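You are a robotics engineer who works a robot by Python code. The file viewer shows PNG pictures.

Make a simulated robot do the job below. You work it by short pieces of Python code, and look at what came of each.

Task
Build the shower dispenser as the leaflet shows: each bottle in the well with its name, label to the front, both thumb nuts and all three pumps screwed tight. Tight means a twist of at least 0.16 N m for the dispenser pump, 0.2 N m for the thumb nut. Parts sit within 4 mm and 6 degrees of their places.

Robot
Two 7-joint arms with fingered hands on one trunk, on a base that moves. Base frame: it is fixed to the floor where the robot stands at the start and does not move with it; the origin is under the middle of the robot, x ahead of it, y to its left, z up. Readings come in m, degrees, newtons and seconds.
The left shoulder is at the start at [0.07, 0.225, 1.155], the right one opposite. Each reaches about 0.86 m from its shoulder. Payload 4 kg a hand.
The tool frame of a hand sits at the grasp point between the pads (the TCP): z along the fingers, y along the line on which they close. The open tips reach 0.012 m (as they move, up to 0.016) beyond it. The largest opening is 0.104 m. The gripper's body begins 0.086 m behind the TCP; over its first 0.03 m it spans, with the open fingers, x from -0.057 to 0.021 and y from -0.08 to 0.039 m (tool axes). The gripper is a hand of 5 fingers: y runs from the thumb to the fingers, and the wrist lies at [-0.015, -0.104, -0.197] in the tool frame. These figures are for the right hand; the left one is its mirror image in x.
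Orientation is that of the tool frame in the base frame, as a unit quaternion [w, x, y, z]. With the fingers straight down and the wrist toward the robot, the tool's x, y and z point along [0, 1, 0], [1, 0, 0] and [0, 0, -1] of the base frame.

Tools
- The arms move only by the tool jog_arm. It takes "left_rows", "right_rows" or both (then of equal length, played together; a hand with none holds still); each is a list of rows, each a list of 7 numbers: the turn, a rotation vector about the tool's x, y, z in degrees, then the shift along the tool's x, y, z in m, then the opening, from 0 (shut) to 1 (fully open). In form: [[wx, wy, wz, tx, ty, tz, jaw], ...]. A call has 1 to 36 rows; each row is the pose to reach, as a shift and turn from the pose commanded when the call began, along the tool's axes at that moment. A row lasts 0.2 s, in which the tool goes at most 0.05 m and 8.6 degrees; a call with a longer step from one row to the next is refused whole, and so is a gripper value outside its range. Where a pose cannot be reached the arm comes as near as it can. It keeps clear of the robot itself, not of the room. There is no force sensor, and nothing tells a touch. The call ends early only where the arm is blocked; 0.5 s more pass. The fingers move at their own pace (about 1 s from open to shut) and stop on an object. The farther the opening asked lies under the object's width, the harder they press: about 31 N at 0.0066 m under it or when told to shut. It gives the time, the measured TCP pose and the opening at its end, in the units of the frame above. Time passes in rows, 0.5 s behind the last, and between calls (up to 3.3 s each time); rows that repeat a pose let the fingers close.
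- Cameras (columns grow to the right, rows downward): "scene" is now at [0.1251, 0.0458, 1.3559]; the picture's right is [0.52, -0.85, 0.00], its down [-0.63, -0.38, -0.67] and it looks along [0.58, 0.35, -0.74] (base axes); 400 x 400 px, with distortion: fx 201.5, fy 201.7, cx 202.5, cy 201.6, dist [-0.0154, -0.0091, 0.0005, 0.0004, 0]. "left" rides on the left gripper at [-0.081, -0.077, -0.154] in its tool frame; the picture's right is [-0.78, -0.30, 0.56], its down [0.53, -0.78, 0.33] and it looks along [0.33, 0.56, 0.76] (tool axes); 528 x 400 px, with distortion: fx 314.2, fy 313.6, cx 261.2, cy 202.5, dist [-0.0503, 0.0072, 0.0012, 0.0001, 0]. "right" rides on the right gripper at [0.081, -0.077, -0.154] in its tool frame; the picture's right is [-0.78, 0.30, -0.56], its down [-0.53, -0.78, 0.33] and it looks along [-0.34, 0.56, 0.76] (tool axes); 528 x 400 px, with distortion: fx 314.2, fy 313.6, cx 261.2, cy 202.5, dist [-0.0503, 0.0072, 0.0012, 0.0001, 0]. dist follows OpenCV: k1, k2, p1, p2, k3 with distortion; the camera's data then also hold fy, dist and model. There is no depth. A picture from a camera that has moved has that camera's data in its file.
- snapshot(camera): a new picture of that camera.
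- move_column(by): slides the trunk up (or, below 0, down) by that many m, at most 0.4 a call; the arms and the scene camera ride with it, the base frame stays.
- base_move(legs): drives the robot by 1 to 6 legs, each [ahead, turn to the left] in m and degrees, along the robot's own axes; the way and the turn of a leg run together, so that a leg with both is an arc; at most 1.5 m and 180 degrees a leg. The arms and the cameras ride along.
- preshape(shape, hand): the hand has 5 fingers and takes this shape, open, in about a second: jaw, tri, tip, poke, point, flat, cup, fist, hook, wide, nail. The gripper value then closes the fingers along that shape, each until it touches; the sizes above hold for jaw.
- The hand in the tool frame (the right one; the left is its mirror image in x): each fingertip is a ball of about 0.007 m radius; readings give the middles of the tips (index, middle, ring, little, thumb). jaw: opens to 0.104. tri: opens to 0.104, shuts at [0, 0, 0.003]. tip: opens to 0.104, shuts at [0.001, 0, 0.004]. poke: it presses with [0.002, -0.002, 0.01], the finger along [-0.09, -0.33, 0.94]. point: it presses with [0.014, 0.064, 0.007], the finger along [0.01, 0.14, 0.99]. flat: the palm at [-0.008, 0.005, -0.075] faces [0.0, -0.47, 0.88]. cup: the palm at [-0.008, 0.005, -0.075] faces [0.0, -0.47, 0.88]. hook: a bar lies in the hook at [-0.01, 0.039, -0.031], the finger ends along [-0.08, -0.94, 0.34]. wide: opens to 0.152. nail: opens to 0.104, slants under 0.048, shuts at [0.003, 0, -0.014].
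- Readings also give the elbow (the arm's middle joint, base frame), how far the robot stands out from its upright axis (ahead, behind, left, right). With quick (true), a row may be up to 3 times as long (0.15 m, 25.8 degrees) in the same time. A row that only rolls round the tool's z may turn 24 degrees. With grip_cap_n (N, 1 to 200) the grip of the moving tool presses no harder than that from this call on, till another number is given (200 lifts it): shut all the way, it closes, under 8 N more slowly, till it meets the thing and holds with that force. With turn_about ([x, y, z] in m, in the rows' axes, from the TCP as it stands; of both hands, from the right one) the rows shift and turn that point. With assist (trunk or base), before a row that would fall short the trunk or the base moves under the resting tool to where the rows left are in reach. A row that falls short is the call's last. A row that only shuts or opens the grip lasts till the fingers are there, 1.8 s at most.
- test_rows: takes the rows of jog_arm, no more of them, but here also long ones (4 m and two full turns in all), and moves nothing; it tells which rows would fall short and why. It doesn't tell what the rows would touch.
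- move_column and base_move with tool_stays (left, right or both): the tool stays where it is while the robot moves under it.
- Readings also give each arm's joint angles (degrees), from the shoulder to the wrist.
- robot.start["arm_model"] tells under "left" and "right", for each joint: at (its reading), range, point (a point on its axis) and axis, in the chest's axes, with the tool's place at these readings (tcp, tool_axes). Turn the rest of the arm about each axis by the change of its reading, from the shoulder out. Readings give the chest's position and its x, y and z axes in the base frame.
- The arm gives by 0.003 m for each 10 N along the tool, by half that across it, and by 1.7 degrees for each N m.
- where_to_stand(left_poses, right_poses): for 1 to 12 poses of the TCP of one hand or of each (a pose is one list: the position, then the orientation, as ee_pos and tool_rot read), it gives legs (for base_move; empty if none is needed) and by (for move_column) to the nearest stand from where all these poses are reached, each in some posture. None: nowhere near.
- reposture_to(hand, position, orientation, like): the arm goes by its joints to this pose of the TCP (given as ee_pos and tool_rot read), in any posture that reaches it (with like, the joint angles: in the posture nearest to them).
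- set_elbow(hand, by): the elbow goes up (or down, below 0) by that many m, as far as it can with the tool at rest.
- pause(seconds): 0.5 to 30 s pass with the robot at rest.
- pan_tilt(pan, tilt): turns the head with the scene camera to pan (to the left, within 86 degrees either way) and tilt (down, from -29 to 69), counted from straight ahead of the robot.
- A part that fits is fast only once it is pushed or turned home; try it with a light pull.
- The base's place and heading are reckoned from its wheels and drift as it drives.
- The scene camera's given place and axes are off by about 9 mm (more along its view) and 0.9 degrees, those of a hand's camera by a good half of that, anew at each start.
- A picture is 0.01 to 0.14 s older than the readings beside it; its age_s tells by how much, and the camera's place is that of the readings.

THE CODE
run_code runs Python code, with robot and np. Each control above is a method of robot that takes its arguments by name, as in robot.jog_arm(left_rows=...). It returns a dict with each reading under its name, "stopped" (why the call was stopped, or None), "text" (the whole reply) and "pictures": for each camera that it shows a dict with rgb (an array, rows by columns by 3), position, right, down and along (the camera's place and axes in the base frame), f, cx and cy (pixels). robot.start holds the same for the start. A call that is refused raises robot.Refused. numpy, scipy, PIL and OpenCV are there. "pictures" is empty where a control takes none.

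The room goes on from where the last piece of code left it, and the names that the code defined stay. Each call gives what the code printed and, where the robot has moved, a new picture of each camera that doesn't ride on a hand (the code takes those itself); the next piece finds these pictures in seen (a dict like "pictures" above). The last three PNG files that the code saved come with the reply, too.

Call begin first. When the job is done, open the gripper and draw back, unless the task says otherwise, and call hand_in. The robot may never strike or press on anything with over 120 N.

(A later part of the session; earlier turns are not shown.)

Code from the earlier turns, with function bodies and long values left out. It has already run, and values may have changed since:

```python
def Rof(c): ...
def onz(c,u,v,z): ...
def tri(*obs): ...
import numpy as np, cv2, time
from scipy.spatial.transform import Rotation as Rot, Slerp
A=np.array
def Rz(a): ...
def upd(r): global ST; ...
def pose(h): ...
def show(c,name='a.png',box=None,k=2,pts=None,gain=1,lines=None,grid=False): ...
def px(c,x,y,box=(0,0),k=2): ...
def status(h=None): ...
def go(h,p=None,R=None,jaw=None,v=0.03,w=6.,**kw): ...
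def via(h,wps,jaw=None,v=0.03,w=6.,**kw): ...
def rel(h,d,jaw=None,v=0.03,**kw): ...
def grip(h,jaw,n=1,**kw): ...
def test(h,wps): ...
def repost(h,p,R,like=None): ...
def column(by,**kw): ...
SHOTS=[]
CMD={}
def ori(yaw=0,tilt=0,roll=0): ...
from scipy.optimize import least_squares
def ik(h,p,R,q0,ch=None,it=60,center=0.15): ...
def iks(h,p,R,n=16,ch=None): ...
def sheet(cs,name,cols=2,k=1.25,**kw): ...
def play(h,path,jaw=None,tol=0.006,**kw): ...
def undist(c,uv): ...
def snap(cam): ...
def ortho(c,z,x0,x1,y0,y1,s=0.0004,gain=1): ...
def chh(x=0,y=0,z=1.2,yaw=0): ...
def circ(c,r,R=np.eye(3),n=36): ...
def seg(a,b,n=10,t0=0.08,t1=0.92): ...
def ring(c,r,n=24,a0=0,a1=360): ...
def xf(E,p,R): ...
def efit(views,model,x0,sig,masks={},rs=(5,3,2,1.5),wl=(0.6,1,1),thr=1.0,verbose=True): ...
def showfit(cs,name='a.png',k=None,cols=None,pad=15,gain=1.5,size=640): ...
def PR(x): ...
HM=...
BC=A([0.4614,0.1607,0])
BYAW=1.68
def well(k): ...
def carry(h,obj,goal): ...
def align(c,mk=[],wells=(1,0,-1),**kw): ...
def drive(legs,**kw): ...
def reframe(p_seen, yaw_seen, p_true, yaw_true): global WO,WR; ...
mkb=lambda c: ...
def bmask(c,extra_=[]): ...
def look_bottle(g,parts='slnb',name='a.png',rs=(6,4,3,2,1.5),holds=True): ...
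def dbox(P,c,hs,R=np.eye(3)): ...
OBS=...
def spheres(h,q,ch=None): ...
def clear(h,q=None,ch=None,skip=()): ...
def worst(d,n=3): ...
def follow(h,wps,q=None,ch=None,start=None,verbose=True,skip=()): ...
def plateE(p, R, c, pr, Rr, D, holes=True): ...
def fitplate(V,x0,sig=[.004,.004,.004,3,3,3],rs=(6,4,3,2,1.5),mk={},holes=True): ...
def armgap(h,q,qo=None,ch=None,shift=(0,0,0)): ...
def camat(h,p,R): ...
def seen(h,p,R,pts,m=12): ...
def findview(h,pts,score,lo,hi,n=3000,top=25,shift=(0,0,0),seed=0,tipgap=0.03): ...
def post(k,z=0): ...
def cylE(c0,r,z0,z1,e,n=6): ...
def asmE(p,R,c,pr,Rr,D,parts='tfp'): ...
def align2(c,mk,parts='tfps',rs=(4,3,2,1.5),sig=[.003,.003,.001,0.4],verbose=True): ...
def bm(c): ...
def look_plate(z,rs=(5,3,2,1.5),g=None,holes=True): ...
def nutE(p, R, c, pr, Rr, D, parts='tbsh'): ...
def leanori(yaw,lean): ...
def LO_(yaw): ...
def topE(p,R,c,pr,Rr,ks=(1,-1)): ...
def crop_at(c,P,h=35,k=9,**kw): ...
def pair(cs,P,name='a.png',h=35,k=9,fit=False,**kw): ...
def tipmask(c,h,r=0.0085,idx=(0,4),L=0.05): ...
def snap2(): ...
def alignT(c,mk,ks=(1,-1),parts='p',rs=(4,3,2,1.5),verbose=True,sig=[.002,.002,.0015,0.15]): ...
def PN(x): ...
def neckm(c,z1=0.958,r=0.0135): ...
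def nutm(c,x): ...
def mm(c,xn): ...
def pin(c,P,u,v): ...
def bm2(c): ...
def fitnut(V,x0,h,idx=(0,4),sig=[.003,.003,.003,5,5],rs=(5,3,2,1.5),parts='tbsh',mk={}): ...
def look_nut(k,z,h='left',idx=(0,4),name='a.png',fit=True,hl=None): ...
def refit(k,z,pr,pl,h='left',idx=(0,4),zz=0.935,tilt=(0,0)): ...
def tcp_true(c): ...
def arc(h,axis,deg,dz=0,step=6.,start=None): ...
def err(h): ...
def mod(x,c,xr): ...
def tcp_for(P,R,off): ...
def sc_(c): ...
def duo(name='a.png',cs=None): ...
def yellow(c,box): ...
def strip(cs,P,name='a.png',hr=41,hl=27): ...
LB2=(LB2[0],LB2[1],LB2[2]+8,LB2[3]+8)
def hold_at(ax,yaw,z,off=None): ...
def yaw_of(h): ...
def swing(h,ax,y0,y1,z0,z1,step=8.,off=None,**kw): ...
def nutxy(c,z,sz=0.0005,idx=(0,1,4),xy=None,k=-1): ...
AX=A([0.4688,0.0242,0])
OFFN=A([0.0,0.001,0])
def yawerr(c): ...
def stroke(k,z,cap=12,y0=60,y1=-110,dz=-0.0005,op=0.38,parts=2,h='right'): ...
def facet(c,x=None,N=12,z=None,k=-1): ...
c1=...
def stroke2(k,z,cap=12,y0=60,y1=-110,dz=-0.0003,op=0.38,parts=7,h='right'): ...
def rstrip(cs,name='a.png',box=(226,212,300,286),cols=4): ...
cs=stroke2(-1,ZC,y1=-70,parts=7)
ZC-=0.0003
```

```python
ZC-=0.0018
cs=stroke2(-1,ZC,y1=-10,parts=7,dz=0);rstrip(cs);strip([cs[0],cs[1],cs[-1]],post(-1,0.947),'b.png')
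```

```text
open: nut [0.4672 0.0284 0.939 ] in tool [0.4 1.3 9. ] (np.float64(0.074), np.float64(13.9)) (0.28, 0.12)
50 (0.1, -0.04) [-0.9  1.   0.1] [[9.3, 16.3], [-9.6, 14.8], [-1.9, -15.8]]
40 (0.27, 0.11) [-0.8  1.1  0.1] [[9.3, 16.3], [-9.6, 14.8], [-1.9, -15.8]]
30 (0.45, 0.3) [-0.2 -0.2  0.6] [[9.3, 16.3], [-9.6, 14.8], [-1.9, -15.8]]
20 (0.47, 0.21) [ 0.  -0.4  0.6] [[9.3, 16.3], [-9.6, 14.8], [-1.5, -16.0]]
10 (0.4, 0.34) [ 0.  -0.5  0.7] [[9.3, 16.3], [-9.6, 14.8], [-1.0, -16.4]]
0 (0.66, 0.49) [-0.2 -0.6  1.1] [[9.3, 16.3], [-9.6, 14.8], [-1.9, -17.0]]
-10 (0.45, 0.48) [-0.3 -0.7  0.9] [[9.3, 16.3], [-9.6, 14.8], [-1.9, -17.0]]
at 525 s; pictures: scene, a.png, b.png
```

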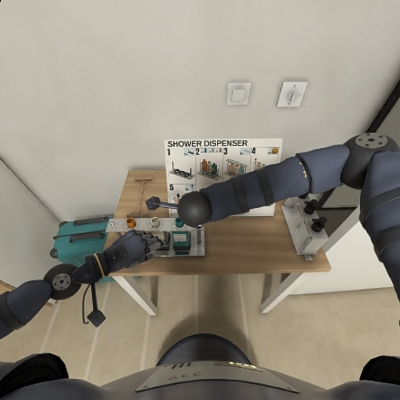

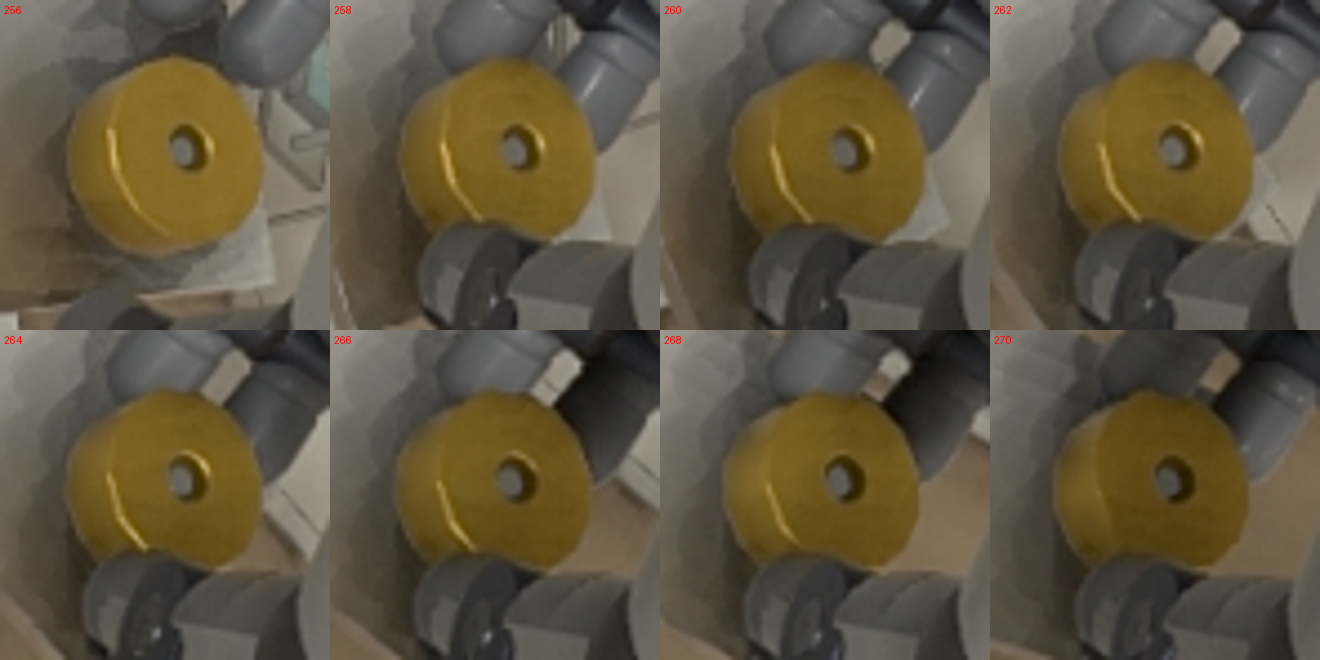

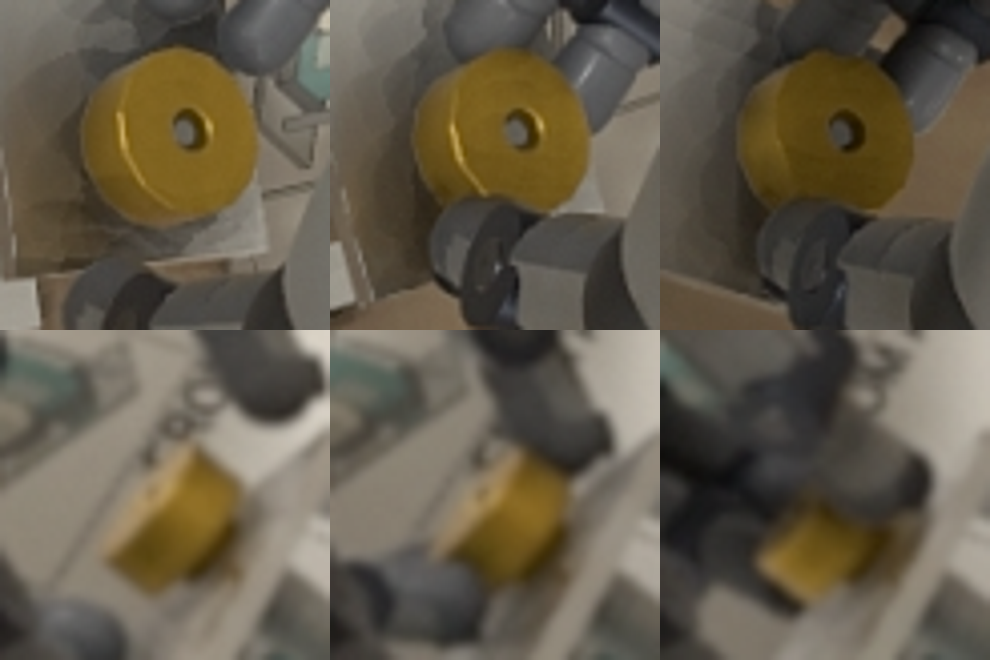

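```python
def relshift(c1,c2,boxes):
    g=lambda c:cv2.cvtColor(c['rgb'],cv2.COLOR_RGB2GRAY).astype(np.float32);out=[]
    for b in boxes:
        T=g(c1)[b[1]:b[3],b[0]:b[2]];I=g(c2)[max(0,b[1]-14):b[3]+14,max(0,b[0]-14):b[2]+14]
        m=cv2.matchTemplate(I,T,cv2.TM_CCOEFF_NORMED);_,mx,_,(a,b_)=cv2.minMaxLoc(m)
        try: dx=.5*(m[b_,a-1]-m[b_,a+1])/(m[b_,a-1]-2*mx+m[b_,a+1]);dy=.5*(m[b_-1,a]-m[b_+1,a])/(m[b_-1,a]-2*mx+m[b_+1,a])
        except IndexError: dx=dy=0
        out.append((round(float(a+dx-min(14,b[0])),2),round(float(b_+dy-min(14,b[1])),2),round(mx,2)))
    return out
c1=SHOTS[225];c2=SHOTS[-1];sheet([c1,c2],'a.png')
bx=[(370,225,430,270),(355,290,420,350),(290,330,350,385),(330,30,400,110),(440,40,500,100)]
for i in(241,255,257,263,267,271): print(i,relshift(c1,SHOTS[i],bx))
```

```text
241 [(0.13, 0.06, 1.0), (0.06, 0.05, 1.0), (0.04, -0.02, 1.0), (0.1, 0.02, 1.0), (0.08, 0.09, 1.0)]
255 [(0.13, 0.03, 1.0), (0.25, 0.14, 0.99), (0.31, -0.23, 1.0), (0.06, 0.11, 1.0), (0.08, 0.06, 1.0)]
257 [(-0.03, -0.17, 1.0), (0.03, -0.2, 1.0), (0.11, -0.35, 1.0), (0.11, -0.05, 1.0), (0.07, 0.03, 1.0)]
263 [(0.1, 0.02, 1.0), (0.18, 0.19, 1.0), (0.09, 0.08, 1.0), (0.03, -0.18, 1.0), (0.06, -0.17, 1.0)]
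267 [(0.29, 0.42, 0.99), (0.21, 0.69, 0.99), (0.34, 0.53, 1.0), (-0.12, 0.16, 1.0), (-0.04, -0.02, 1.0)]
271 [(0.15, 0.2, 1.0), (0.13, 0.44, 0.99), (0.01, 0.41, 1.0), (-0.07, -0.03, 1.0), (-0.05, -0.18, 1.0)]
at 525 s; pictures: a.png
```

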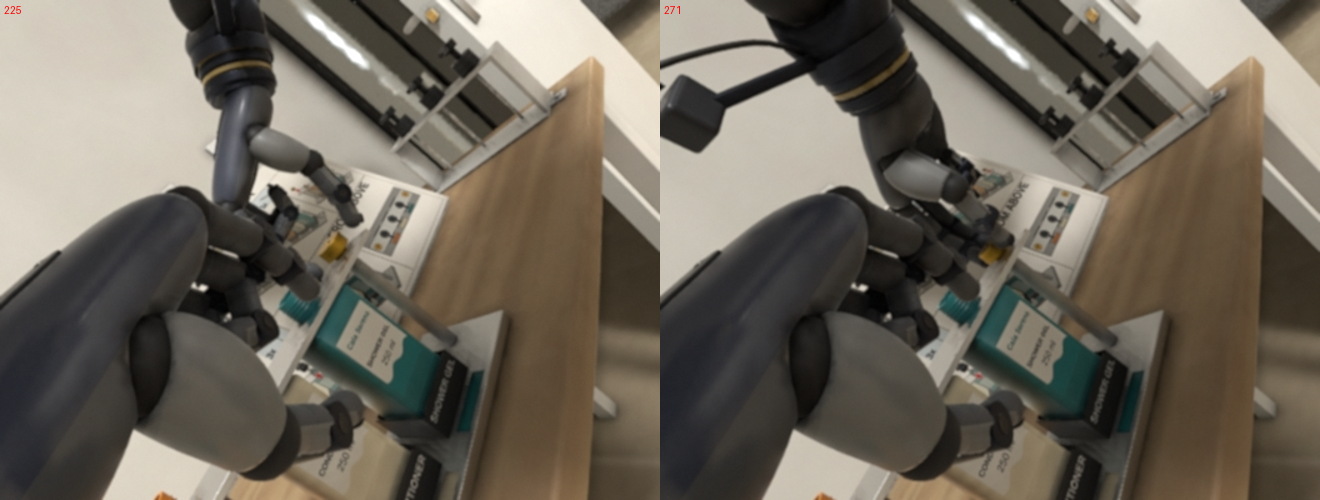

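```python
lib18='''
def raybox(o,D,c,hs,R):
    o2=R.T@(o-A(c));D2=D@R
    with np.errstate(divide='ignore',invalid='ignore'):
        t1=(-A(hs)-o2)/D2;t2=(A(hs)-o2)/D2
    tn=np.minimum(t1,t2).max(1);tf=np.maximum(t1,t2).min(1);return np.where((tn<tf)&(tn>0),tn,np.inf)
def depth(c,D):
    o=c['position'];Rb=Rz(BYAW)
    B=[OBS['leaf'],OBS['table'],OBS['wall'],OBS['rack'],OBS['door'],([0,0,-1],[9,9,1],np.eye(3)),(BC+[0,0,0.933],[0.024,0.1525,0.002],Rb),(BC+[0,0,0.805],[0.05,0.155,0.0055],Rb)]+[(well(k)+[0,0,0.87],[0.024,0.024,0.06],Rb) for k in(1,0,-1)]
    return np.minimum(np.min([raybox(o,D,*b) for b in B],0),3)
def egomo(c1,c2,mk=[]):
    g1,g2=[cv2.cvtColor(c['rgb'],cv2.COLOR_RGB2GRAY).astype(np.float32) for c in(c1,c2)]
    g1,g2=[np.clip(128*cv2.GaussianBlur(g+8,(0,0),0.9)/cv2.GaussianBlur(g+8,(0,0),6),0,255).astype('uint8') for g in(g1,g2)]
    m=np.full(g1.shape,255,np.uint8)
    for P in [HM[c1['cam']],[(225,200),(310,190),(310,300),(225,310)]]+mk: cv2.fillPoly(m,[A(P).astype(np.int32)],0)
    m=cv2.erode(m,np.ones((25,25),np.uint8),borderValue=0)
    p1=cv2.goodFeaturesToTrack(g1,250,0.03,8,mask=m,blockSize=7)
    p2,st,_=cv2.calcOpticalFlowPyrLK(g1,g2,p1,None,winSize=(17,17),maxLevel=2);ok=st[:,0]>0;p1,p2=p1[ok,0],p2[ok,0]
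    D=np.c_[undist(c1,p1),np.ones(len(p1))]@Rof(c1).T;D/=np.linalg.norm(D,axis=1,keepdims=True);P=c1['position']+D*depth(c1,D)[:,None]
    t0=c1['poses'][c1['cam']][0];U=undist(c1,p2)
    def f(x):
        R=Rot.from_rotvec(x[3:],degrees=True).as_matrix();X=(P-(t0+x[:3]/1000+R@(c1['position']-t0)))@(R@Rof(c1));return ((X[:,:2]/X[:,2:]-U)*314).ravel()
    s=least_squares(f,np.zeros(6),loss='cauchy',f_scale=0.15);sd=np.sqrt(np.diag(np.linalg.inv(s.jac.T@s.jac)))*0.12
    return s.x.round(3),round(float(sd[5]),3),len(p1),round(float(np.median(np.abs(s.fun))),3)
'''
exec(lib18)
ca=snap2()[0];grip('right',0.38);cb=snap2()[0];print(egomo(ca,cb),yawerr(ca),yawerr(cb))
grip('right',0.38,n=2);cc=snap2()[0];print(egomo(cb,cc),yawerr(cc));sheet([ca,cb],'a.png')
```

```text
(array([-0.789,  1.219,  1.008, -0.007,  0.1  , -0.328]), 0.007, 154, 0.028) (0.45, 0.12) (0.19, 0.12)
(array([ 0.028, -0.202, -0.081, -0.   ,  0.006, -0.011]), 0.005, 160, 0.015) (0.18, 0.15)
at 527 s; pictures: scene, a.png
```

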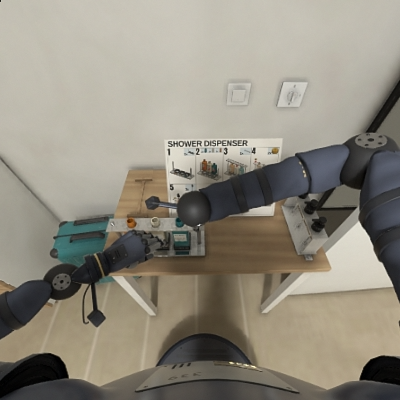

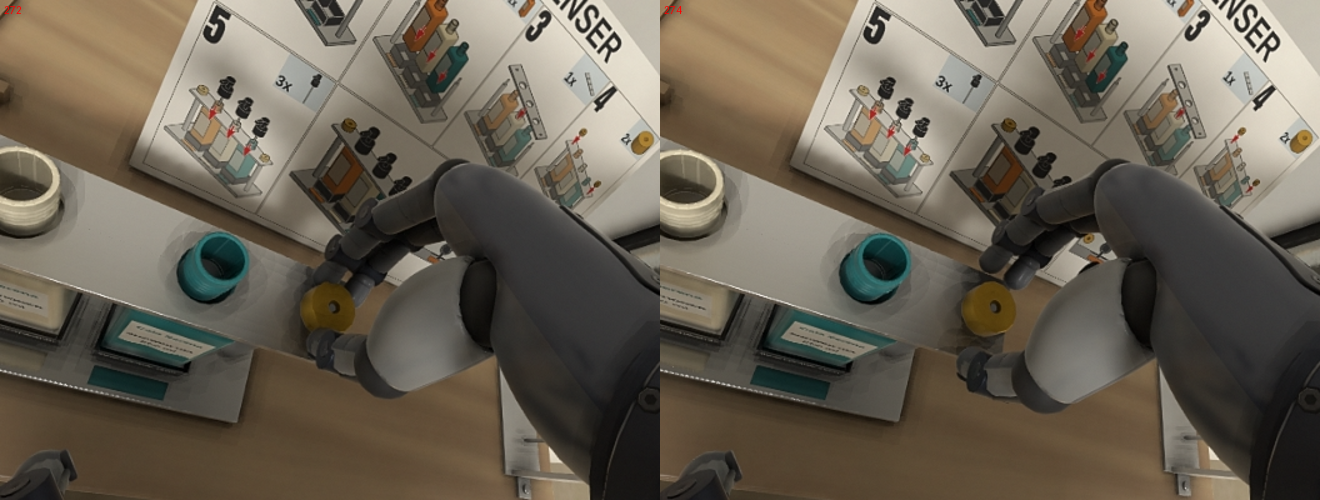

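```python
import inspect
status()
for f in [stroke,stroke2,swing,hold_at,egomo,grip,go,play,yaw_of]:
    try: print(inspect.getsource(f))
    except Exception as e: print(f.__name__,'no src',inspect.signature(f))
print(AX,OFFN,ZC)
```

```text
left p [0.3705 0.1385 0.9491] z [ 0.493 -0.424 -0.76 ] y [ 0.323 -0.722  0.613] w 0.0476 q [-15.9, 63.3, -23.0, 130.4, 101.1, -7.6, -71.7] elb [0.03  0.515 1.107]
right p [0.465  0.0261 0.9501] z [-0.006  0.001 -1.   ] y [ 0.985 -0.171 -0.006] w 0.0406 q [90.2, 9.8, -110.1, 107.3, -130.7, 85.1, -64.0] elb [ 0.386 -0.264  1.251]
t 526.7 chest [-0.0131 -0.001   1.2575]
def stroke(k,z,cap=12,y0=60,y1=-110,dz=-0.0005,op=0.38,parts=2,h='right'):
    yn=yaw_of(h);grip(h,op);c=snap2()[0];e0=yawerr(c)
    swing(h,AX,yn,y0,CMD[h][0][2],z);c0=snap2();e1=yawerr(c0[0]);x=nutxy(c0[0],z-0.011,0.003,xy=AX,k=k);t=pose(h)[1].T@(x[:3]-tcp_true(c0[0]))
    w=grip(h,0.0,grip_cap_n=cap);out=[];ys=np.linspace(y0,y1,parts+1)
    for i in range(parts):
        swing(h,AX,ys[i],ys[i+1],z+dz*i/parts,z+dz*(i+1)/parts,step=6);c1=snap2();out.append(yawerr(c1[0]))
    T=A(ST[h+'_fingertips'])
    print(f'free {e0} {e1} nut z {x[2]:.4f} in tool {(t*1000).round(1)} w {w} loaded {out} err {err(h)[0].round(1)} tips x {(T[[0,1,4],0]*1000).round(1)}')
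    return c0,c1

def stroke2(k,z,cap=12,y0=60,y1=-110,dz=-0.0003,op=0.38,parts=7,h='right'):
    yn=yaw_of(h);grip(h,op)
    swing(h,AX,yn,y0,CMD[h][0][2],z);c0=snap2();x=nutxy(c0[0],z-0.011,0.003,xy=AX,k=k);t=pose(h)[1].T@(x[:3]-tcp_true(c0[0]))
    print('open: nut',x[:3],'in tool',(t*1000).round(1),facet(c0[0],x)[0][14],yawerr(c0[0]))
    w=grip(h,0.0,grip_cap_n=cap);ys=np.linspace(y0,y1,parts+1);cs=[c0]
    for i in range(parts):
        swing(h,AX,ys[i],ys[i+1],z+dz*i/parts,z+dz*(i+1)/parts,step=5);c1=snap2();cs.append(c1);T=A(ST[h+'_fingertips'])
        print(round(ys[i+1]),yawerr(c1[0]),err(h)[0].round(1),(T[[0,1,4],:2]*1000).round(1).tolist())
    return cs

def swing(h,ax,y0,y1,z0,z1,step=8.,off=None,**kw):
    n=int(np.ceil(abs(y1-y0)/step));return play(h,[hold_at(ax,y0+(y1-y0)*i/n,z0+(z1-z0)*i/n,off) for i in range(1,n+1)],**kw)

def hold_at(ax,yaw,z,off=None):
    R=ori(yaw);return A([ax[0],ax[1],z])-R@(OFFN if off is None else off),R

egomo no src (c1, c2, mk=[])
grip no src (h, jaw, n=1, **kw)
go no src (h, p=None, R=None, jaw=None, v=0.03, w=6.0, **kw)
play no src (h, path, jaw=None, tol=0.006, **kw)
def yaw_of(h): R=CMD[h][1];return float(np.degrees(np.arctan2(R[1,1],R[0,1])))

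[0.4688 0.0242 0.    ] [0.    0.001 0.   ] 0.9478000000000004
at 527 s; pictures: none, as the robot has not moved
```

```python
def tighten(cap,y0=50,y1=0,z=None,h='right',op=0.38):
    z=ZC if z is None else z
    grip(h,op);swing(h,AX,yaw_of(h),y0,CMD[h][0][2],z)
    c0=snap2()
    w=grip(h,0.0,grip_cap_n=cap)
    swing(h,AX,y0,y1,z,z,step=3)
    ca=snap2();T=A(ST[h+'_fingertips'])
    print('w',w,'err',err(h),(T[[0,1,4]]*1000).round(1).tolist())
    grip(h,op);cb=snap2()
    print('egomo',egomo(ca[0],cb[0]))
    return c0,ca,cb
c0,ca,cb=tighten(18)
show(ca[0],'a.png');show(cb[0],'b.png');show(cb[1],'c.png')
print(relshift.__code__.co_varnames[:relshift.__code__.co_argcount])
```

```text
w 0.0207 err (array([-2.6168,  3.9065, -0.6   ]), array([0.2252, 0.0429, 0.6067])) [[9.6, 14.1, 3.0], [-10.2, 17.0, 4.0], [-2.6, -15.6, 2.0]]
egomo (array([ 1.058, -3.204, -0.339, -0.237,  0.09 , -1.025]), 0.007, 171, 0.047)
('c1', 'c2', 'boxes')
at 536 s; pictures: scene, a.png, b.png, c.png
```

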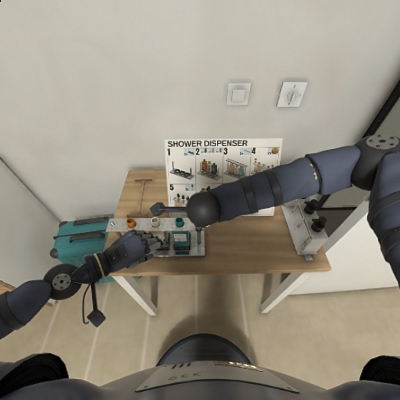

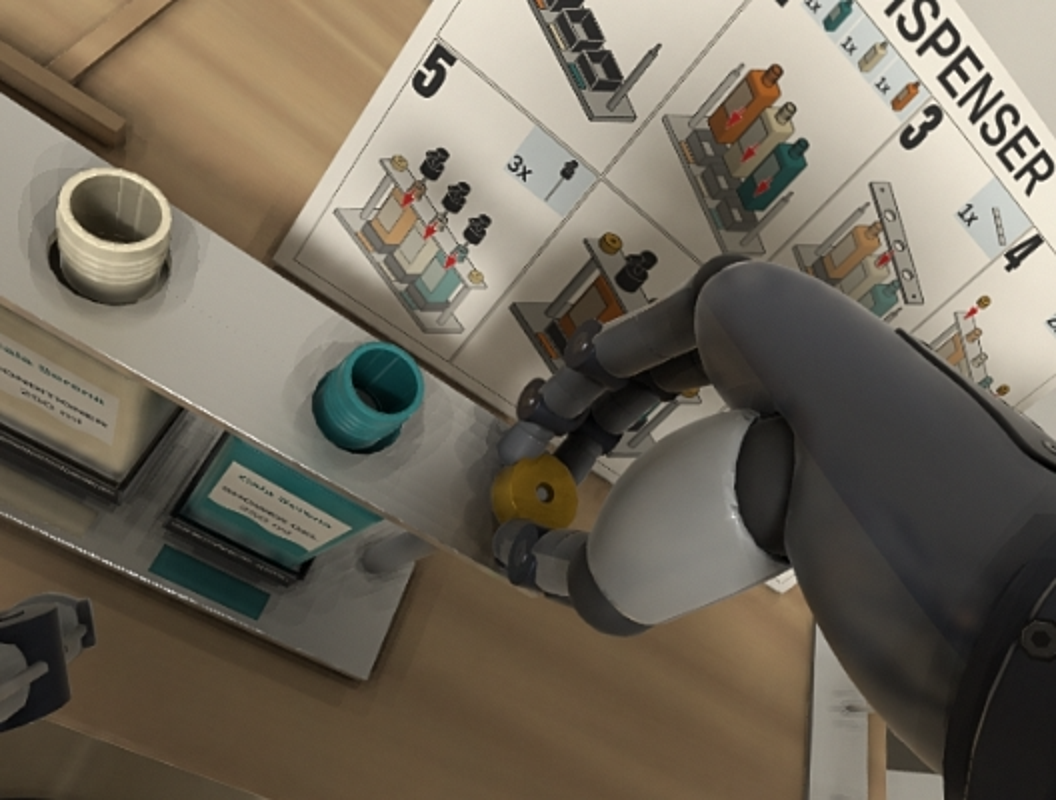

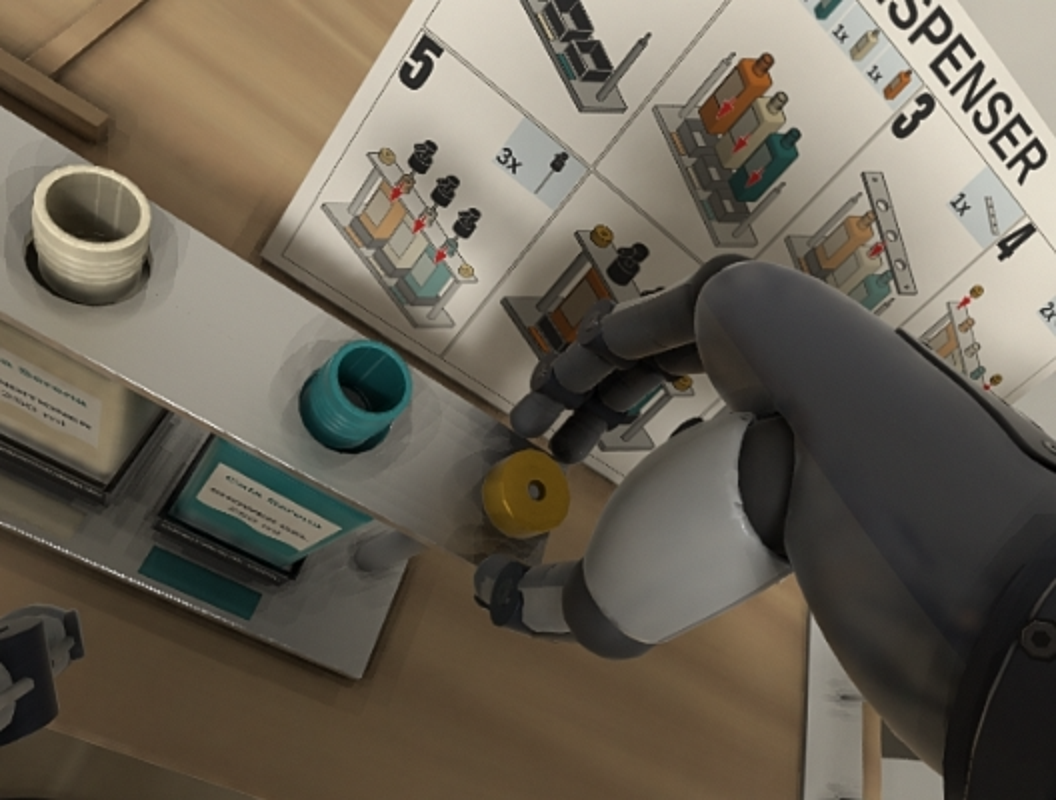

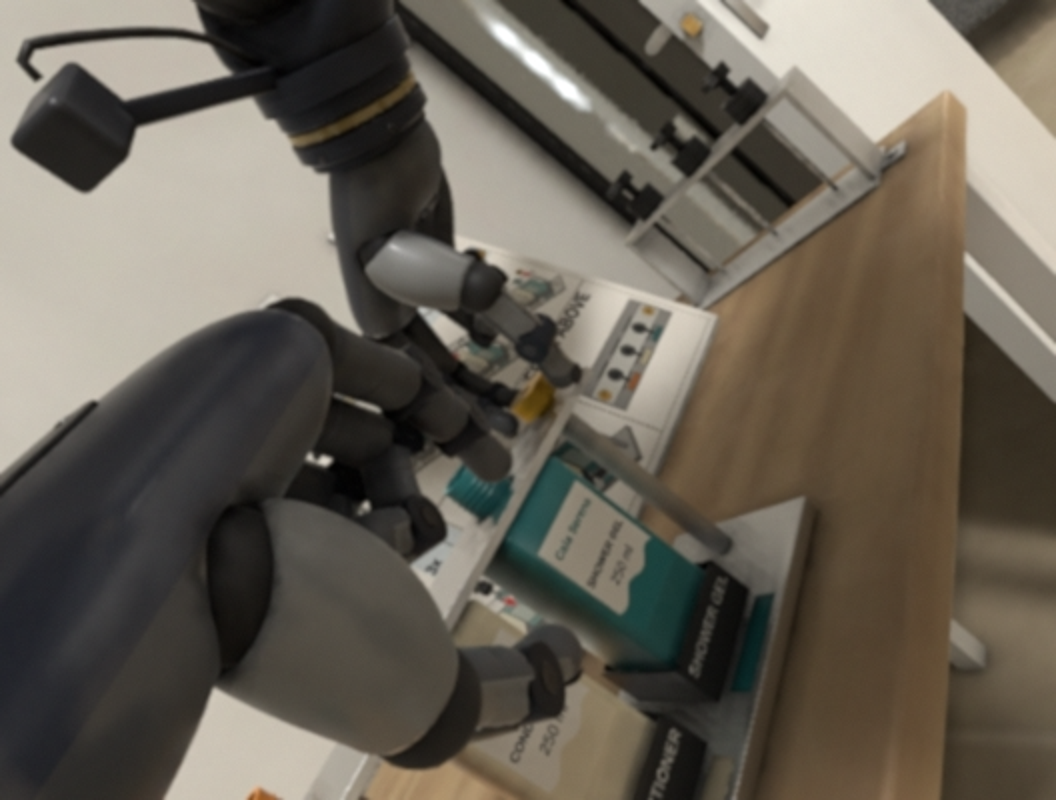

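```python
for c in (c0,cb):
    x=nutxy(c[0],0.939,0.003,xy=AX,k=-1);print(x,facet(c[0],x)[0][14])
print(relshift(c0[1],cb[1],[(320,260,400,370),(290,140,345,215),(430,60,480,110),(410,200,480,330)]))
print(relshift(ca[1],cb[1],[(320,260,400,370),(290,140,345,215),(430,60,480,110),(410,200,480,330)]))
print(PN,PR)
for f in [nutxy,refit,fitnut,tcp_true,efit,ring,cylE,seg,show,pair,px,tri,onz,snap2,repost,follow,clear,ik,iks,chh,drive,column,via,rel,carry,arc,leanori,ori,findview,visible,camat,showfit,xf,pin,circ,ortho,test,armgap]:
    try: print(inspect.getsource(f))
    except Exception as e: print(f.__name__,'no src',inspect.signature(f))
```

```text
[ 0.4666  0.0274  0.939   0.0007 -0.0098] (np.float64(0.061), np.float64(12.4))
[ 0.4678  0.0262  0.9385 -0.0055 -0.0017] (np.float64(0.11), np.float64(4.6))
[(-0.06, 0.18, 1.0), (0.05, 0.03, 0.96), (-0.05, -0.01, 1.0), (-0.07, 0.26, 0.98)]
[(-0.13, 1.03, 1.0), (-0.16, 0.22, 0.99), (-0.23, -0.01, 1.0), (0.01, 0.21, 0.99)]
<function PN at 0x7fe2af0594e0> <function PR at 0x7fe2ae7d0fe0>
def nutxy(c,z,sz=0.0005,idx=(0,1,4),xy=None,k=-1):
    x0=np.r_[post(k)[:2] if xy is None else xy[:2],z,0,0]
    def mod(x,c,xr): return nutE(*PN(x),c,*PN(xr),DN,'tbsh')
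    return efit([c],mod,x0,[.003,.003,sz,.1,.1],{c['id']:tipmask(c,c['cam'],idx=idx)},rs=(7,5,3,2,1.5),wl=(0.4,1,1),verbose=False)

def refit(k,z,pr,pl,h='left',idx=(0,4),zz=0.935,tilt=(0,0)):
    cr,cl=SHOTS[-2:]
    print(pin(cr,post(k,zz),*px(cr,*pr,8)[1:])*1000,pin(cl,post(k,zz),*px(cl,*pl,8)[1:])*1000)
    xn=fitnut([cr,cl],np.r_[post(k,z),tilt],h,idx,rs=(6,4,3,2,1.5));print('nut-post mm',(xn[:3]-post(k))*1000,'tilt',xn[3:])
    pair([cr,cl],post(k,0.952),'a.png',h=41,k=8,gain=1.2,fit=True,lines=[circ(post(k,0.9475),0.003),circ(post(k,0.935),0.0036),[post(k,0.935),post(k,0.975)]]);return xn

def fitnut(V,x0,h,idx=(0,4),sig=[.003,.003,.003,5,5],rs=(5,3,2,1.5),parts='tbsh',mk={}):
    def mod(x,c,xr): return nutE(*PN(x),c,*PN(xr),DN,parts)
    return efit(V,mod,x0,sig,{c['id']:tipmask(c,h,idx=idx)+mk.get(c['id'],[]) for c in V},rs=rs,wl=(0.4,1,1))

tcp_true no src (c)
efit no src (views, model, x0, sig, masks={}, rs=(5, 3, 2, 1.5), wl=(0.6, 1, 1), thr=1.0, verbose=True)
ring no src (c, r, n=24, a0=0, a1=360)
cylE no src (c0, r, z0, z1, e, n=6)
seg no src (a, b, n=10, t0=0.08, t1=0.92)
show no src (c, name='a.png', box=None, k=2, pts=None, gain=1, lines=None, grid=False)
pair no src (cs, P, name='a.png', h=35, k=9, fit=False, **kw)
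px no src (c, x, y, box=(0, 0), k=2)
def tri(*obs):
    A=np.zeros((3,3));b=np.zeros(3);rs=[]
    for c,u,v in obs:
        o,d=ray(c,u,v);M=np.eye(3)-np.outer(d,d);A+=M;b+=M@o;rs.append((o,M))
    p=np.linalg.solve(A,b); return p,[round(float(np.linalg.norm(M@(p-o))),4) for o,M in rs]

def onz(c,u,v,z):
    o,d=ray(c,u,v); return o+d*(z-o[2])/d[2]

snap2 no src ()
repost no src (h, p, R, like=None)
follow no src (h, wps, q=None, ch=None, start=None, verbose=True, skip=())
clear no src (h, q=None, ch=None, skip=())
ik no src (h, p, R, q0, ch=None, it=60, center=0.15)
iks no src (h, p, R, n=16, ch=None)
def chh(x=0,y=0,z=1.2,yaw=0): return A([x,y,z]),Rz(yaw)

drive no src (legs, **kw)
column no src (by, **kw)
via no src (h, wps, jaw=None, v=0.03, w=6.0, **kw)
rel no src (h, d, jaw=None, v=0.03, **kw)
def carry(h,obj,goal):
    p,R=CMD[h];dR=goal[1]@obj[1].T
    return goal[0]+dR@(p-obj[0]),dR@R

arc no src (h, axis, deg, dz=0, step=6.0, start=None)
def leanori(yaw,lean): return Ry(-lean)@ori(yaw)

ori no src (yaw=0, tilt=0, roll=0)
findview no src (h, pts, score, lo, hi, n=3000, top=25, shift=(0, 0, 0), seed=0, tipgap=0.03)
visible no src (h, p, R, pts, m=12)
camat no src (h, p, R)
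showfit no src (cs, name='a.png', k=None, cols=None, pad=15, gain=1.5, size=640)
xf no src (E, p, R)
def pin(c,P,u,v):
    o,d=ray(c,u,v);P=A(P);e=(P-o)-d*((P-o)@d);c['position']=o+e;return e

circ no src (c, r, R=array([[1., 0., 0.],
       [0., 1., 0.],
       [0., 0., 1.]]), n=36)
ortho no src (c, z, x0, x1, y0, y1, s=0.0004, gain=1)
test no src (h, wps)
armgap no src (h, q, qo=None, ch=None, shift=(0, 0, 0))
at 536 s; pictures: none, as the robot has not moved
```

```python
rel('right',[0,0,0.03],v=0.01,grip_cap_n=12)
rel('right',[0,0,0.08],v=0.025)
via('left',[(A([0.41,0.20,1.02]),ori(-80,20,15)),(A([0.45,0.30,1.05]),ori(-80,0,5)),(A([0.42,0.42,1.10]),ori(-60))])
status()
c=snap('right');show(c,'a.png')
print(OBS)
```

```text
left p [0.4174 0.4186 1.0986] z [ 0.004  0.005 -1.   ] y [ 0.505 -0.863 -0.002] w 0.0476 q [26.5, 92.8, -22.6, 102.0, 122.0, -69.4, -53.5] elb [0.067 0.552 1.277]
right p [0.4658 0.0257 1.0579] z [-0.002 -0.    -1.   ] y [ 1.     0.    -0.002] w 0.0391 q [100.5, 15.4, -101.3, 113.3, -120.7, 84.4, -77.9] elb [ 0.376 -0.295  1.318]
t 541.8 chest [-0.013  -0.0014  1.2593]
{'leaf': (array([ 0.6605, -0.0601,  0.9359]), [0.21, 0.15, 0.003], array([[-0.0316,  0.5023,  0.8641],
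       [ 0.9995,  0.0179,  0.0261],
       [-0.0024,  0.8645, -0.5026]])), 'door': ([0.535, -0.95, 1], [0.022, 0.44, 1], array([[ 0.9996, -0.0297,  0.    ],
       [ 0.0297,  0.9996,  0.    ],
       [ 0.    ,  0.    ,  1.    ]])), 'handle': ([0.49, -0.64, 1.01], [0.06, 0.09, 0.03], array([[1., 0., 0.],
       [0., 1., 0.],
       [0., 0., 1.]])), 'wall': ([1.0, -0.1, 1], [0.101, 2, 1], array([[ 0.9996, -0.0297,  0.    ],
       [ 0.0297,  0.9996,  0.    ],
       [ 0.    ,  0.    ,  1.    ]])), 'switch': ([0.89, -0.26, 1.17], [0.025, 0.16, 0.08], array([[1., 0., 0.],
       [0., 1., 0.],
       [0., 0., 1.]])), 'mirror': ([0.9, -0.75, 1.2], [0.03, 0.25, 0.8], array([[1., 0., 0.],
       [0., 1., 0.],
       [0., 0., 1.]])), 'pumps': ([0.538, -0.353, 0.88], [0.09, 0.03, 0.087], array([[ 0.9998, -0.0209,  0.    ],
       [ 0.0209,  0.9998,  0.    ],
       [ 0.    ,  0.    ,  1.    ]])), 'disp': ([0.4614, 0.1607, 0.88], [0.03, 0.155, 0.08], array([[ 0.9996, -0.0297,  0.    ],
       [ 0.0297,  0.9996,  0.    ],
       [ 0.    ,  0.    ,  1.    ]])), 'table': ([0.63, -0.025, 0.78], [0.26, 0.4, 0.02], array([[ 0.9996, -0.0297,  0.    ],
       [ 0.0297,  0.9996,  0.    ],
       [ 0.    ,  0.    ,  1.    ]])), 'rack': ([0.545, -0.353, 0.86], [0.12, 0.04, 0.058], array([[ 0.9998, -0.0209,  0.    ],
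       [ 0.0209,  0.9998,  0.    ],
       [ 0.    ,  0.    ,  1.    ]])), 'strut': ([0.72, -0.06, 0.89], [0.05, 0.19, 0.1], array([[ 0.9996, -0.0297,  0.    ],
       [ 0.0297,  0.9996,  0.    ],
       [ 0.    ,  0.    ,  1.    ]]))}
at 542 s; pictures: scene, a.png
```

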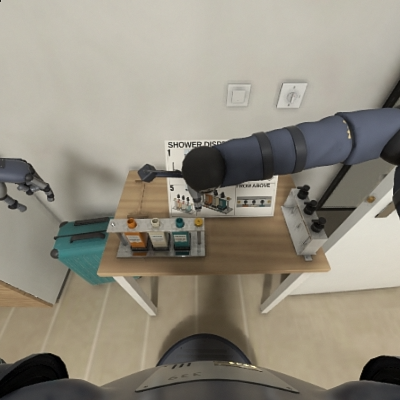

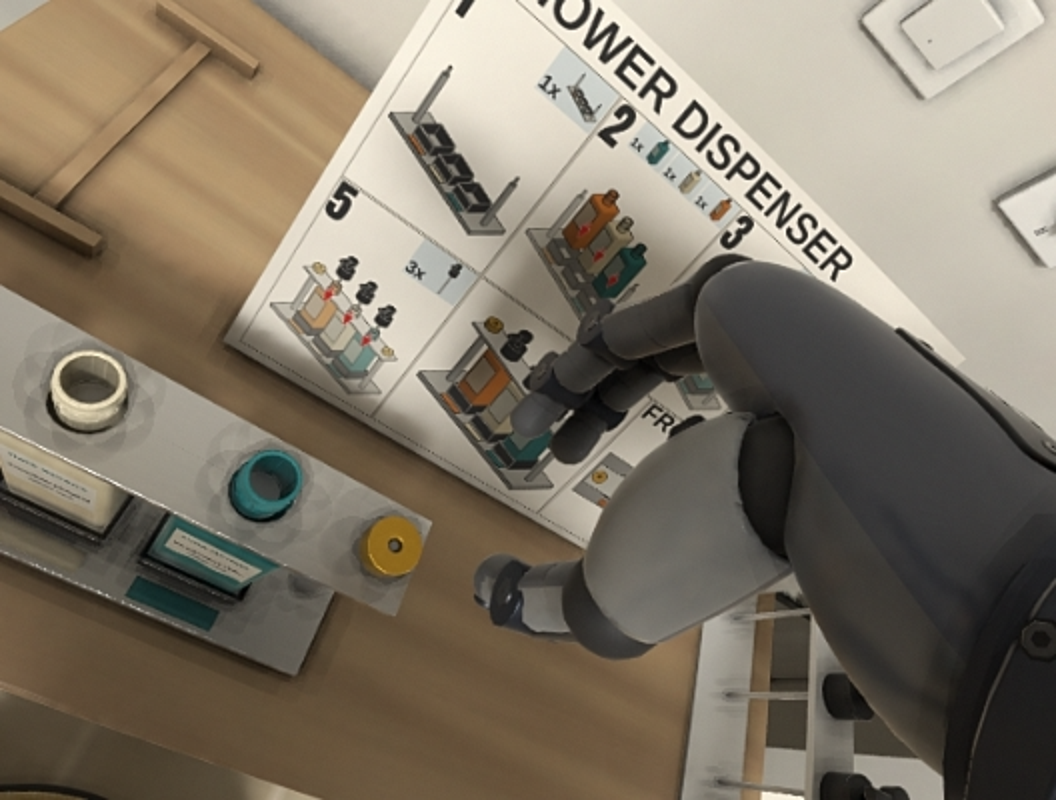

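```python
RN=leanori(90,20);NR=A([0.850,-0.301,0.815])
ch=chh(0.16,0,1.32,47)
P0=A([0.62,-0.20,1.12])
for like in [(-45,29,90,134,102,-99,-62),(-47,29,90,134,-78,97,118)]:
    r=ik('right',P0,RN,A(like,float),ch);print(r)
print(robot.start['arm_model']['right'])
import dis
r=robot.pan_tilt(pan=70,tilt=30);c=snap('scene');show(c,'a.png')
r=robot.pan_tilt(pan=-60,tilt=30);c=snap('scene');show(c,'b.png')
r=robot.pan_tilt(pan=0,tilt=50)
```

```text
(array([-46.8083,  22.4632,  90.7517, 135.3992, 100.638 , -98.1164, -66.3549]), np.float64(2.0872448922378226e-16), np.float64(8.600811196475604), array([ 0.3301, -0.3597,  1.1168]))
(array([-48.207 ,  22.4481,  90.6592, 135.4118, -78.9338,  96.7823, 113.4064]), np.float64(2.4540797153453434e-16), np.float64(8.588183096505674), array([ 0.3267, -0.3632,  1.1221]))
{'at': [102.54, 75.05, -63.27, 121.78, -93.64, 95.77, -134.83], 'range': [[-66.0, 170.0], [-23.0, 147.0], [-147.0, 147.0], [2.0, 144.0], [-164.0, 164.0], [-115.0, 115.0], [-172.0, 172.0]], 'point': [[0.0699, -0.1551, 0.0001], [0.0699, -0.2251, 0.0001], [0.0948, -0.3207, 0.0056], [0.1679, -0.5393, 0.0311], [0.2296, -0.4834, 0.0885], [0.3351, -0.3348, 0.1946], [0.3682, -0.3348, 0.1507]], 'axis': [[0.0, -1.0, 0.0], [0.2173, 0.0, -0.9761], [0.2519, -0.9661, 0.056], [-0.6183, -0.1161, 0.7774], [0.5002, 0.7047, 0.5031], [-0.5658, 0.7058, -0.4262], [0.6019, 0.0003, -0.7986]], 'slides': [False, False, False, False, False, False, False], 'tcp': [0.4395, -0.3197, -0.0026], 'tool_axes': [[0.0008, 1.0, 0.001], [1.0, -0.0008, 0.0001], [0.0001, 0.001, -1.0]]}
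at 548 s; pictures: scene, a.png, b.png
```

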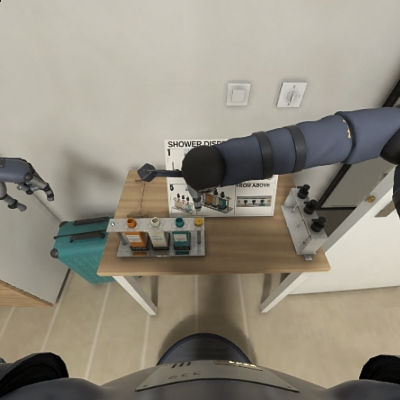

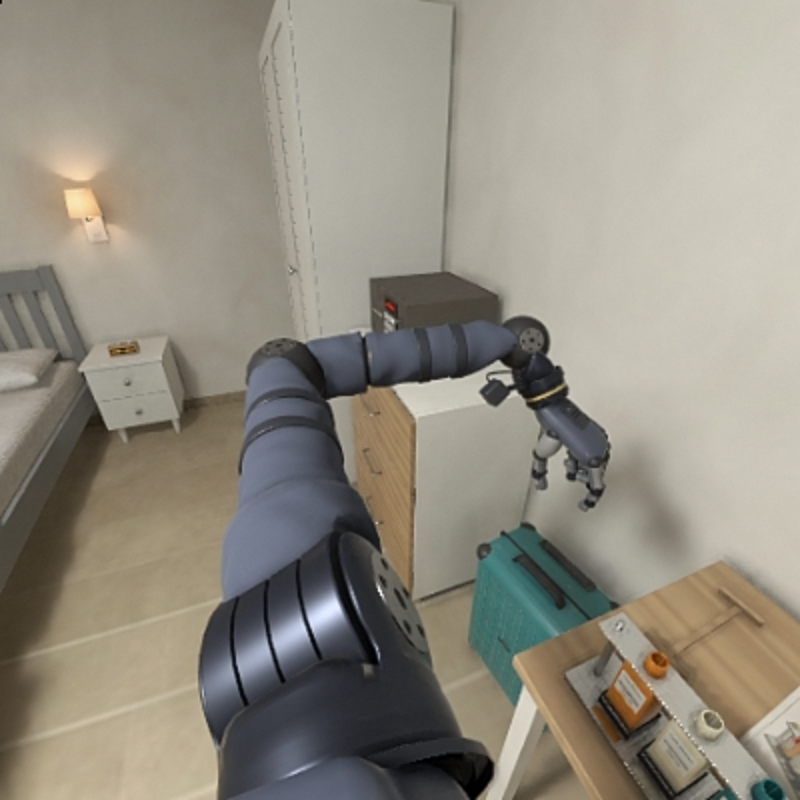

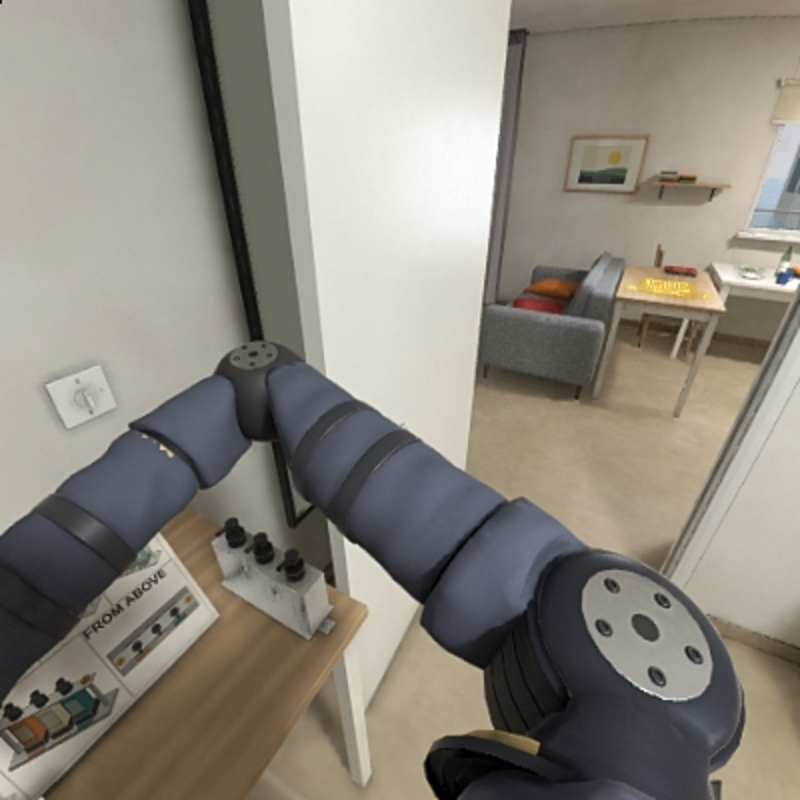

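```python
q0=A([-48.2,22.4,90.7,135.4,-78.9,96.8,113.4])
print(worst(clear('right',q0,ch)))
for P in [(0.62,-0.20,1.12),(0.60,-0.12,1.14),(0.58,-0.05,1.16),(0.62,-0.05,1.18),(0.60,-0.1,1.2)]:
    q,e,m,el=ik('right',A(P),RN,q0,ch)
    res=[]
    for x,yw in [(0.0,0),(0.08,0),(0.16,0),(0.16,10),(0.16,20),(0.16,30),(0.16,40),(0.16,47)]:
        res.append(worst(clear('right',q,chh(x,0,1.32,yw))))
    print(P,q.round(0),round(e,4),round(m,1),res)
wps=[(A(p),RN) for p in [(0.72,-0.35,1.03),(0.79,-0.35,0.93),(0.83,-0.325,0.875),NR+[0,0,0.04],NR]]
follow('right',wps,q=q0,ch=ch,start=(P0,RN))
```

```text
[('fore-door', 0.137), ('upper-pumps', 0.137), ('palm-leaf', 0.138)]
(0.62, -0.2, 1.12) [-48.  22.  91. 135. -79.  97. 113.] 0.0 8.6 [[('palm-handle', 0.263), ('palm-door', 0.276), ('palm-pumps', 0.316)], [('palm-door', 0.198), ('palm-handle', 0.206), ('wrist-door', 0.262)], [('palm-door', 0.122), ('palm-handle', 0.166), ('wrist-door', 0.182)], [('palm-door', 0.088), ('wrist-door', 0.11), ('palm-handle', 0.149)], [('palm-door', 0.064), ('wrist-door', 0.077), ('fore-door', 0.08)], [('fore-door', 0.061), ('wrist-door', 0.069), ('palm-door', 0.111)], [('fore-door', 0.107), ('wrist-door', 0.118), ('palm-leaf', 0.155)], [('fore-door', 0.137), ('upper-pumps', 0.137), ('palm-leaf', 0.138)]]
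(0.6, -0.12, 1.14) [-45.  28.  86. 143. -82.  94. 132.] 0.0387 1.0 [[('palm-door', 0.243), ('palm-handle', 0.255), ('palm-pumps', 0.292)], [('palm-door', 0.17), ('palm-handle', 0.212), ('wrist-door', 0.227)], [('palm-door', 0.105), ('wrist-door', 0.151), ('palm-handle', 0.178)], [('palm-door', 0.086), ('wrist-door', 0.107), ('fore-door', 0.13)], [('fore-door', 0.092), ('wrist-door', 0.1), ('palm-door', 0.106)], [('fore-door', 0.11), ('wrist-door', 0.118), ('palm-door', 0.165)], [('fore-door', 0.138), ('upper-pumps', 0.14), ('fore-pumps', 0.152)], [('upper-pumps', 0.114), ('fore-pumps', 0.126), ('upper-door', 0.139)]]
(0.58, -0.05, 1.16) [-40.  39.  79. 143. -86.  91. 153.] 0.1044 1.0 [[('palm-door', 0.199), ('palm-handle', 0.24), ('wrist-door', 0.259)], [('palm-door', 0.131), ('wrist-door', 0.183), ('palm-handle', 0.21)], [('palm-door', 0.083), ('wrist-door', 0.111), ('fore-door', 0.154)], [('palm-door', 0.085), ('wrist-door', 0.097), ('fore-door', 0.1)], [('fore-door', 0.095), ('wrist-door', 0.103), ('palm-door', 0.131)], [('fore-door', 0.113), ('upper-handle', 0.131), ('fore-handle', 0.143)], [('upper-door', 0.101), ('fore-door', 0.112), ('upper-pumps', 0.118)], [('upper-door', 0.098), ('upper-pumps', 0.106), ('fore-door', 0.11)]]
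(0.62, -0.05, 1.18) [-37.  49.  77. 143. -86.  91. 155.] 0.0467 1.0 [[('palm-door', 0.188), ('wrist-door', 0.239), ('palm-handle', 0.261)], [('palm-door', 0.128), ('wrist-door', 0.166), ('fore-door', 0.21)], [('palm-door', 0.08), ('wrist-door', 0.101), ('fore-door', 0.134)], [('fore-door', 0.096), ('palm-door', 0.097), ('wrist-door', 0.102)], [('fore-door', 0.101), ('wrist-door', 0.121), ('upper-handle', 0.143)], [('upper-door', 0.092), ('fore-door', 0.093), ('upper-handle', 0.11)], [('upper-door', 0.064), ('fore-door', 0.076), ('upper-handle', 0.127)], [('upper-door', 0.084), ('fore-door', 0.096), ('upper-pumps', 0.13)]]
(0.6, -0.1, 1.2) [-44.  43.  95. 143. -73.  96. 148.] 0.0368 1.0 [[('palm-door', 0.232), ('wrist-door', 0.29), ('palm-handle', 0.3)], [('palm-door', 0.162), ('wrist-door', 0.214), ('fore-door', 0.264)], [('palm-door', 0.106), ('wrist-door', 0.14), ('fore-door', 0.186)], [('palm-door', 0.092), ('wrist-door', 0.111), ('fore-door', 0.124)], [('fore-door', 0.1), ('wrist-door', 0.108), ('palm-door', 0.125)], [('fore-door', 0.108), ('upper-handle', 0.135), ('upper-door', 0.136)], [('upper-door', 0.086), ('fore-door', 0.098), ('upper-handle', 0.125)], [('upper-door', 0.081), ('fore-door', 0.093), ('upper-pumps', 0.132)]]
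   [-47  32  84  93 -86  96  80] err 0.0 m 15 el [ 0.38 -0.38  1.13] [('palm-leaf', 0.034), ('fore-door', 0.038), ('cam-door', 0.064)]
   [-37  40  68  71 -91  86  67] err 0.0 m 21 el [ 0.44 -0.36  1.12] [('palm-leaf', 0.022), ('palm-strut', 0.041), ('fore-door', 0.044)]
   [-28  44  56  58 -91  78  62] err 0.0 m 33 el [ 0.48 -0.34  1.12] [('palm-strut', 0.027), ('palm-wall', 0.037), ('fore-switch', 0.044)]
   [-22  46  49  54 -91  75  61] err 0.0 m 40 el [ 0.5  -0.32  1.11] [('palm-wall', 0.017), ('palm-strut', 0.028), ('fore-switch', 0.034)]
   [-17  46  44  44 -89  72  53] err 0.0 m 42 el [ 0.52 -0.31  1.11] [('palm-wall', 0.017), ('cam-rack', 0.027), ('palm-strut', 0.028)]
at 548 s; pictures: none, as the robot has not moved
```

```python
column(0.06);status()
wps=[(A([0.36,-0.12,1.13]),ori(20)),(A([0.27,-0.33,1.13]),ori(20)),(A([0.19,-0.46,1.13]),ori(20))]
follow('right',wps)
print(test('right',wps))
```

```text
left p [0.416  0.4182 1.1587] z [ 0.004  0.005 -1.   ] y [ 0.503 -0.864 -0.002] w 0.0476 q [31.5, 92.2, -26.6, 102.1, 121.3, -70.3, -53.0] elb [0.07  0.554 1.332]
right p [0.4657 0.0257 1.1189] z [-0.004 -0.003 -1.   ] y [ 1.     0.    -0.004] w 0.0391 q [101.3, 15.2, -101.7, 113.4, -120.1, 84.0, -77.7] elb [ 0.374 -0.294  1.379]
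t 549.1 chest [-0.0132 -0.001   1.3196]
   [ 105   53 -103  143 -123   74  -99] err 0.041 m 1 el [ 0.26 -0.48  1.37] [('upper-door', 0.144), ('fore-door', 0.156), ('palm-disp', 0.201)]
   [  87  124  -85  143  -94   53 -170] err 0.124 m 1 el [-0.11 -0.51  1.33] [('palm-door', 0.147), ('palm-handle', 0.197), ('wrist-door', 0.197)]
   [ 135  145  -95  133  -84   98 -171] err 0.187 m 1 el [-0.13 -0.43  1.14] [('palm-door', 0.188), ('palm-handle', 0.203), ('wrist-door', 0.248)]
right hand would fall short: row 1, 2, 3 (row 1: joint 4 at its end (1 is at the shoulder); short by 0.026 m and 3.0 degrees; another posture of the arm reaches the last pose; with assist the robot looks for a place from which the rows are in reach)
right fingertips at the last pose, as now bent (base frame): [[0.994, -0.161, 1.124], [1.012, -0.16, 1.124], [1.027, -0.195, 1.184], [1.039, -0.196, 1.19], [1.001, -0.215, 1.125]]
{'stopped': None, 'text': 'right hand would fall short: row 1, 2, 3 (row 1: joint 4 at its end (1 is at the shoulder); short by 0.026 m and 3.0 degrees; another posture of the arm reaches the last pose; with assist the robot looks for a place from which the rows are in reach)\nright fingertips at the last pose, as now bent (base frame): [[0.994, -0.161, 1.124], [1.012, -0.16, 1.124], [1.027, -0.195, 1.184], [1.039, -0.196, 1.19], [1.001, -0.215, 1.125]]', 'right hand would fall short': 'row 1, 2, 3 (row 1: joint 4 at its end (1 is at the shoulder); short by 0.026 m and 3.0 degrees; another posture of the arm reaches the last pose; with assist the robot looks for a place from which the rows are in reach)', 'right fingertips at the last pose, as now bent (base frame)': [[0.994, -0.161, 1.124], [1.012, -0.16, 1.124], [1.027, -0.195, 1.184], [1.039, -0.196, 1.19], [1.001, -0.215, 1.125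]], 'pictures': {}}
at 549 s; pictures: scene
```

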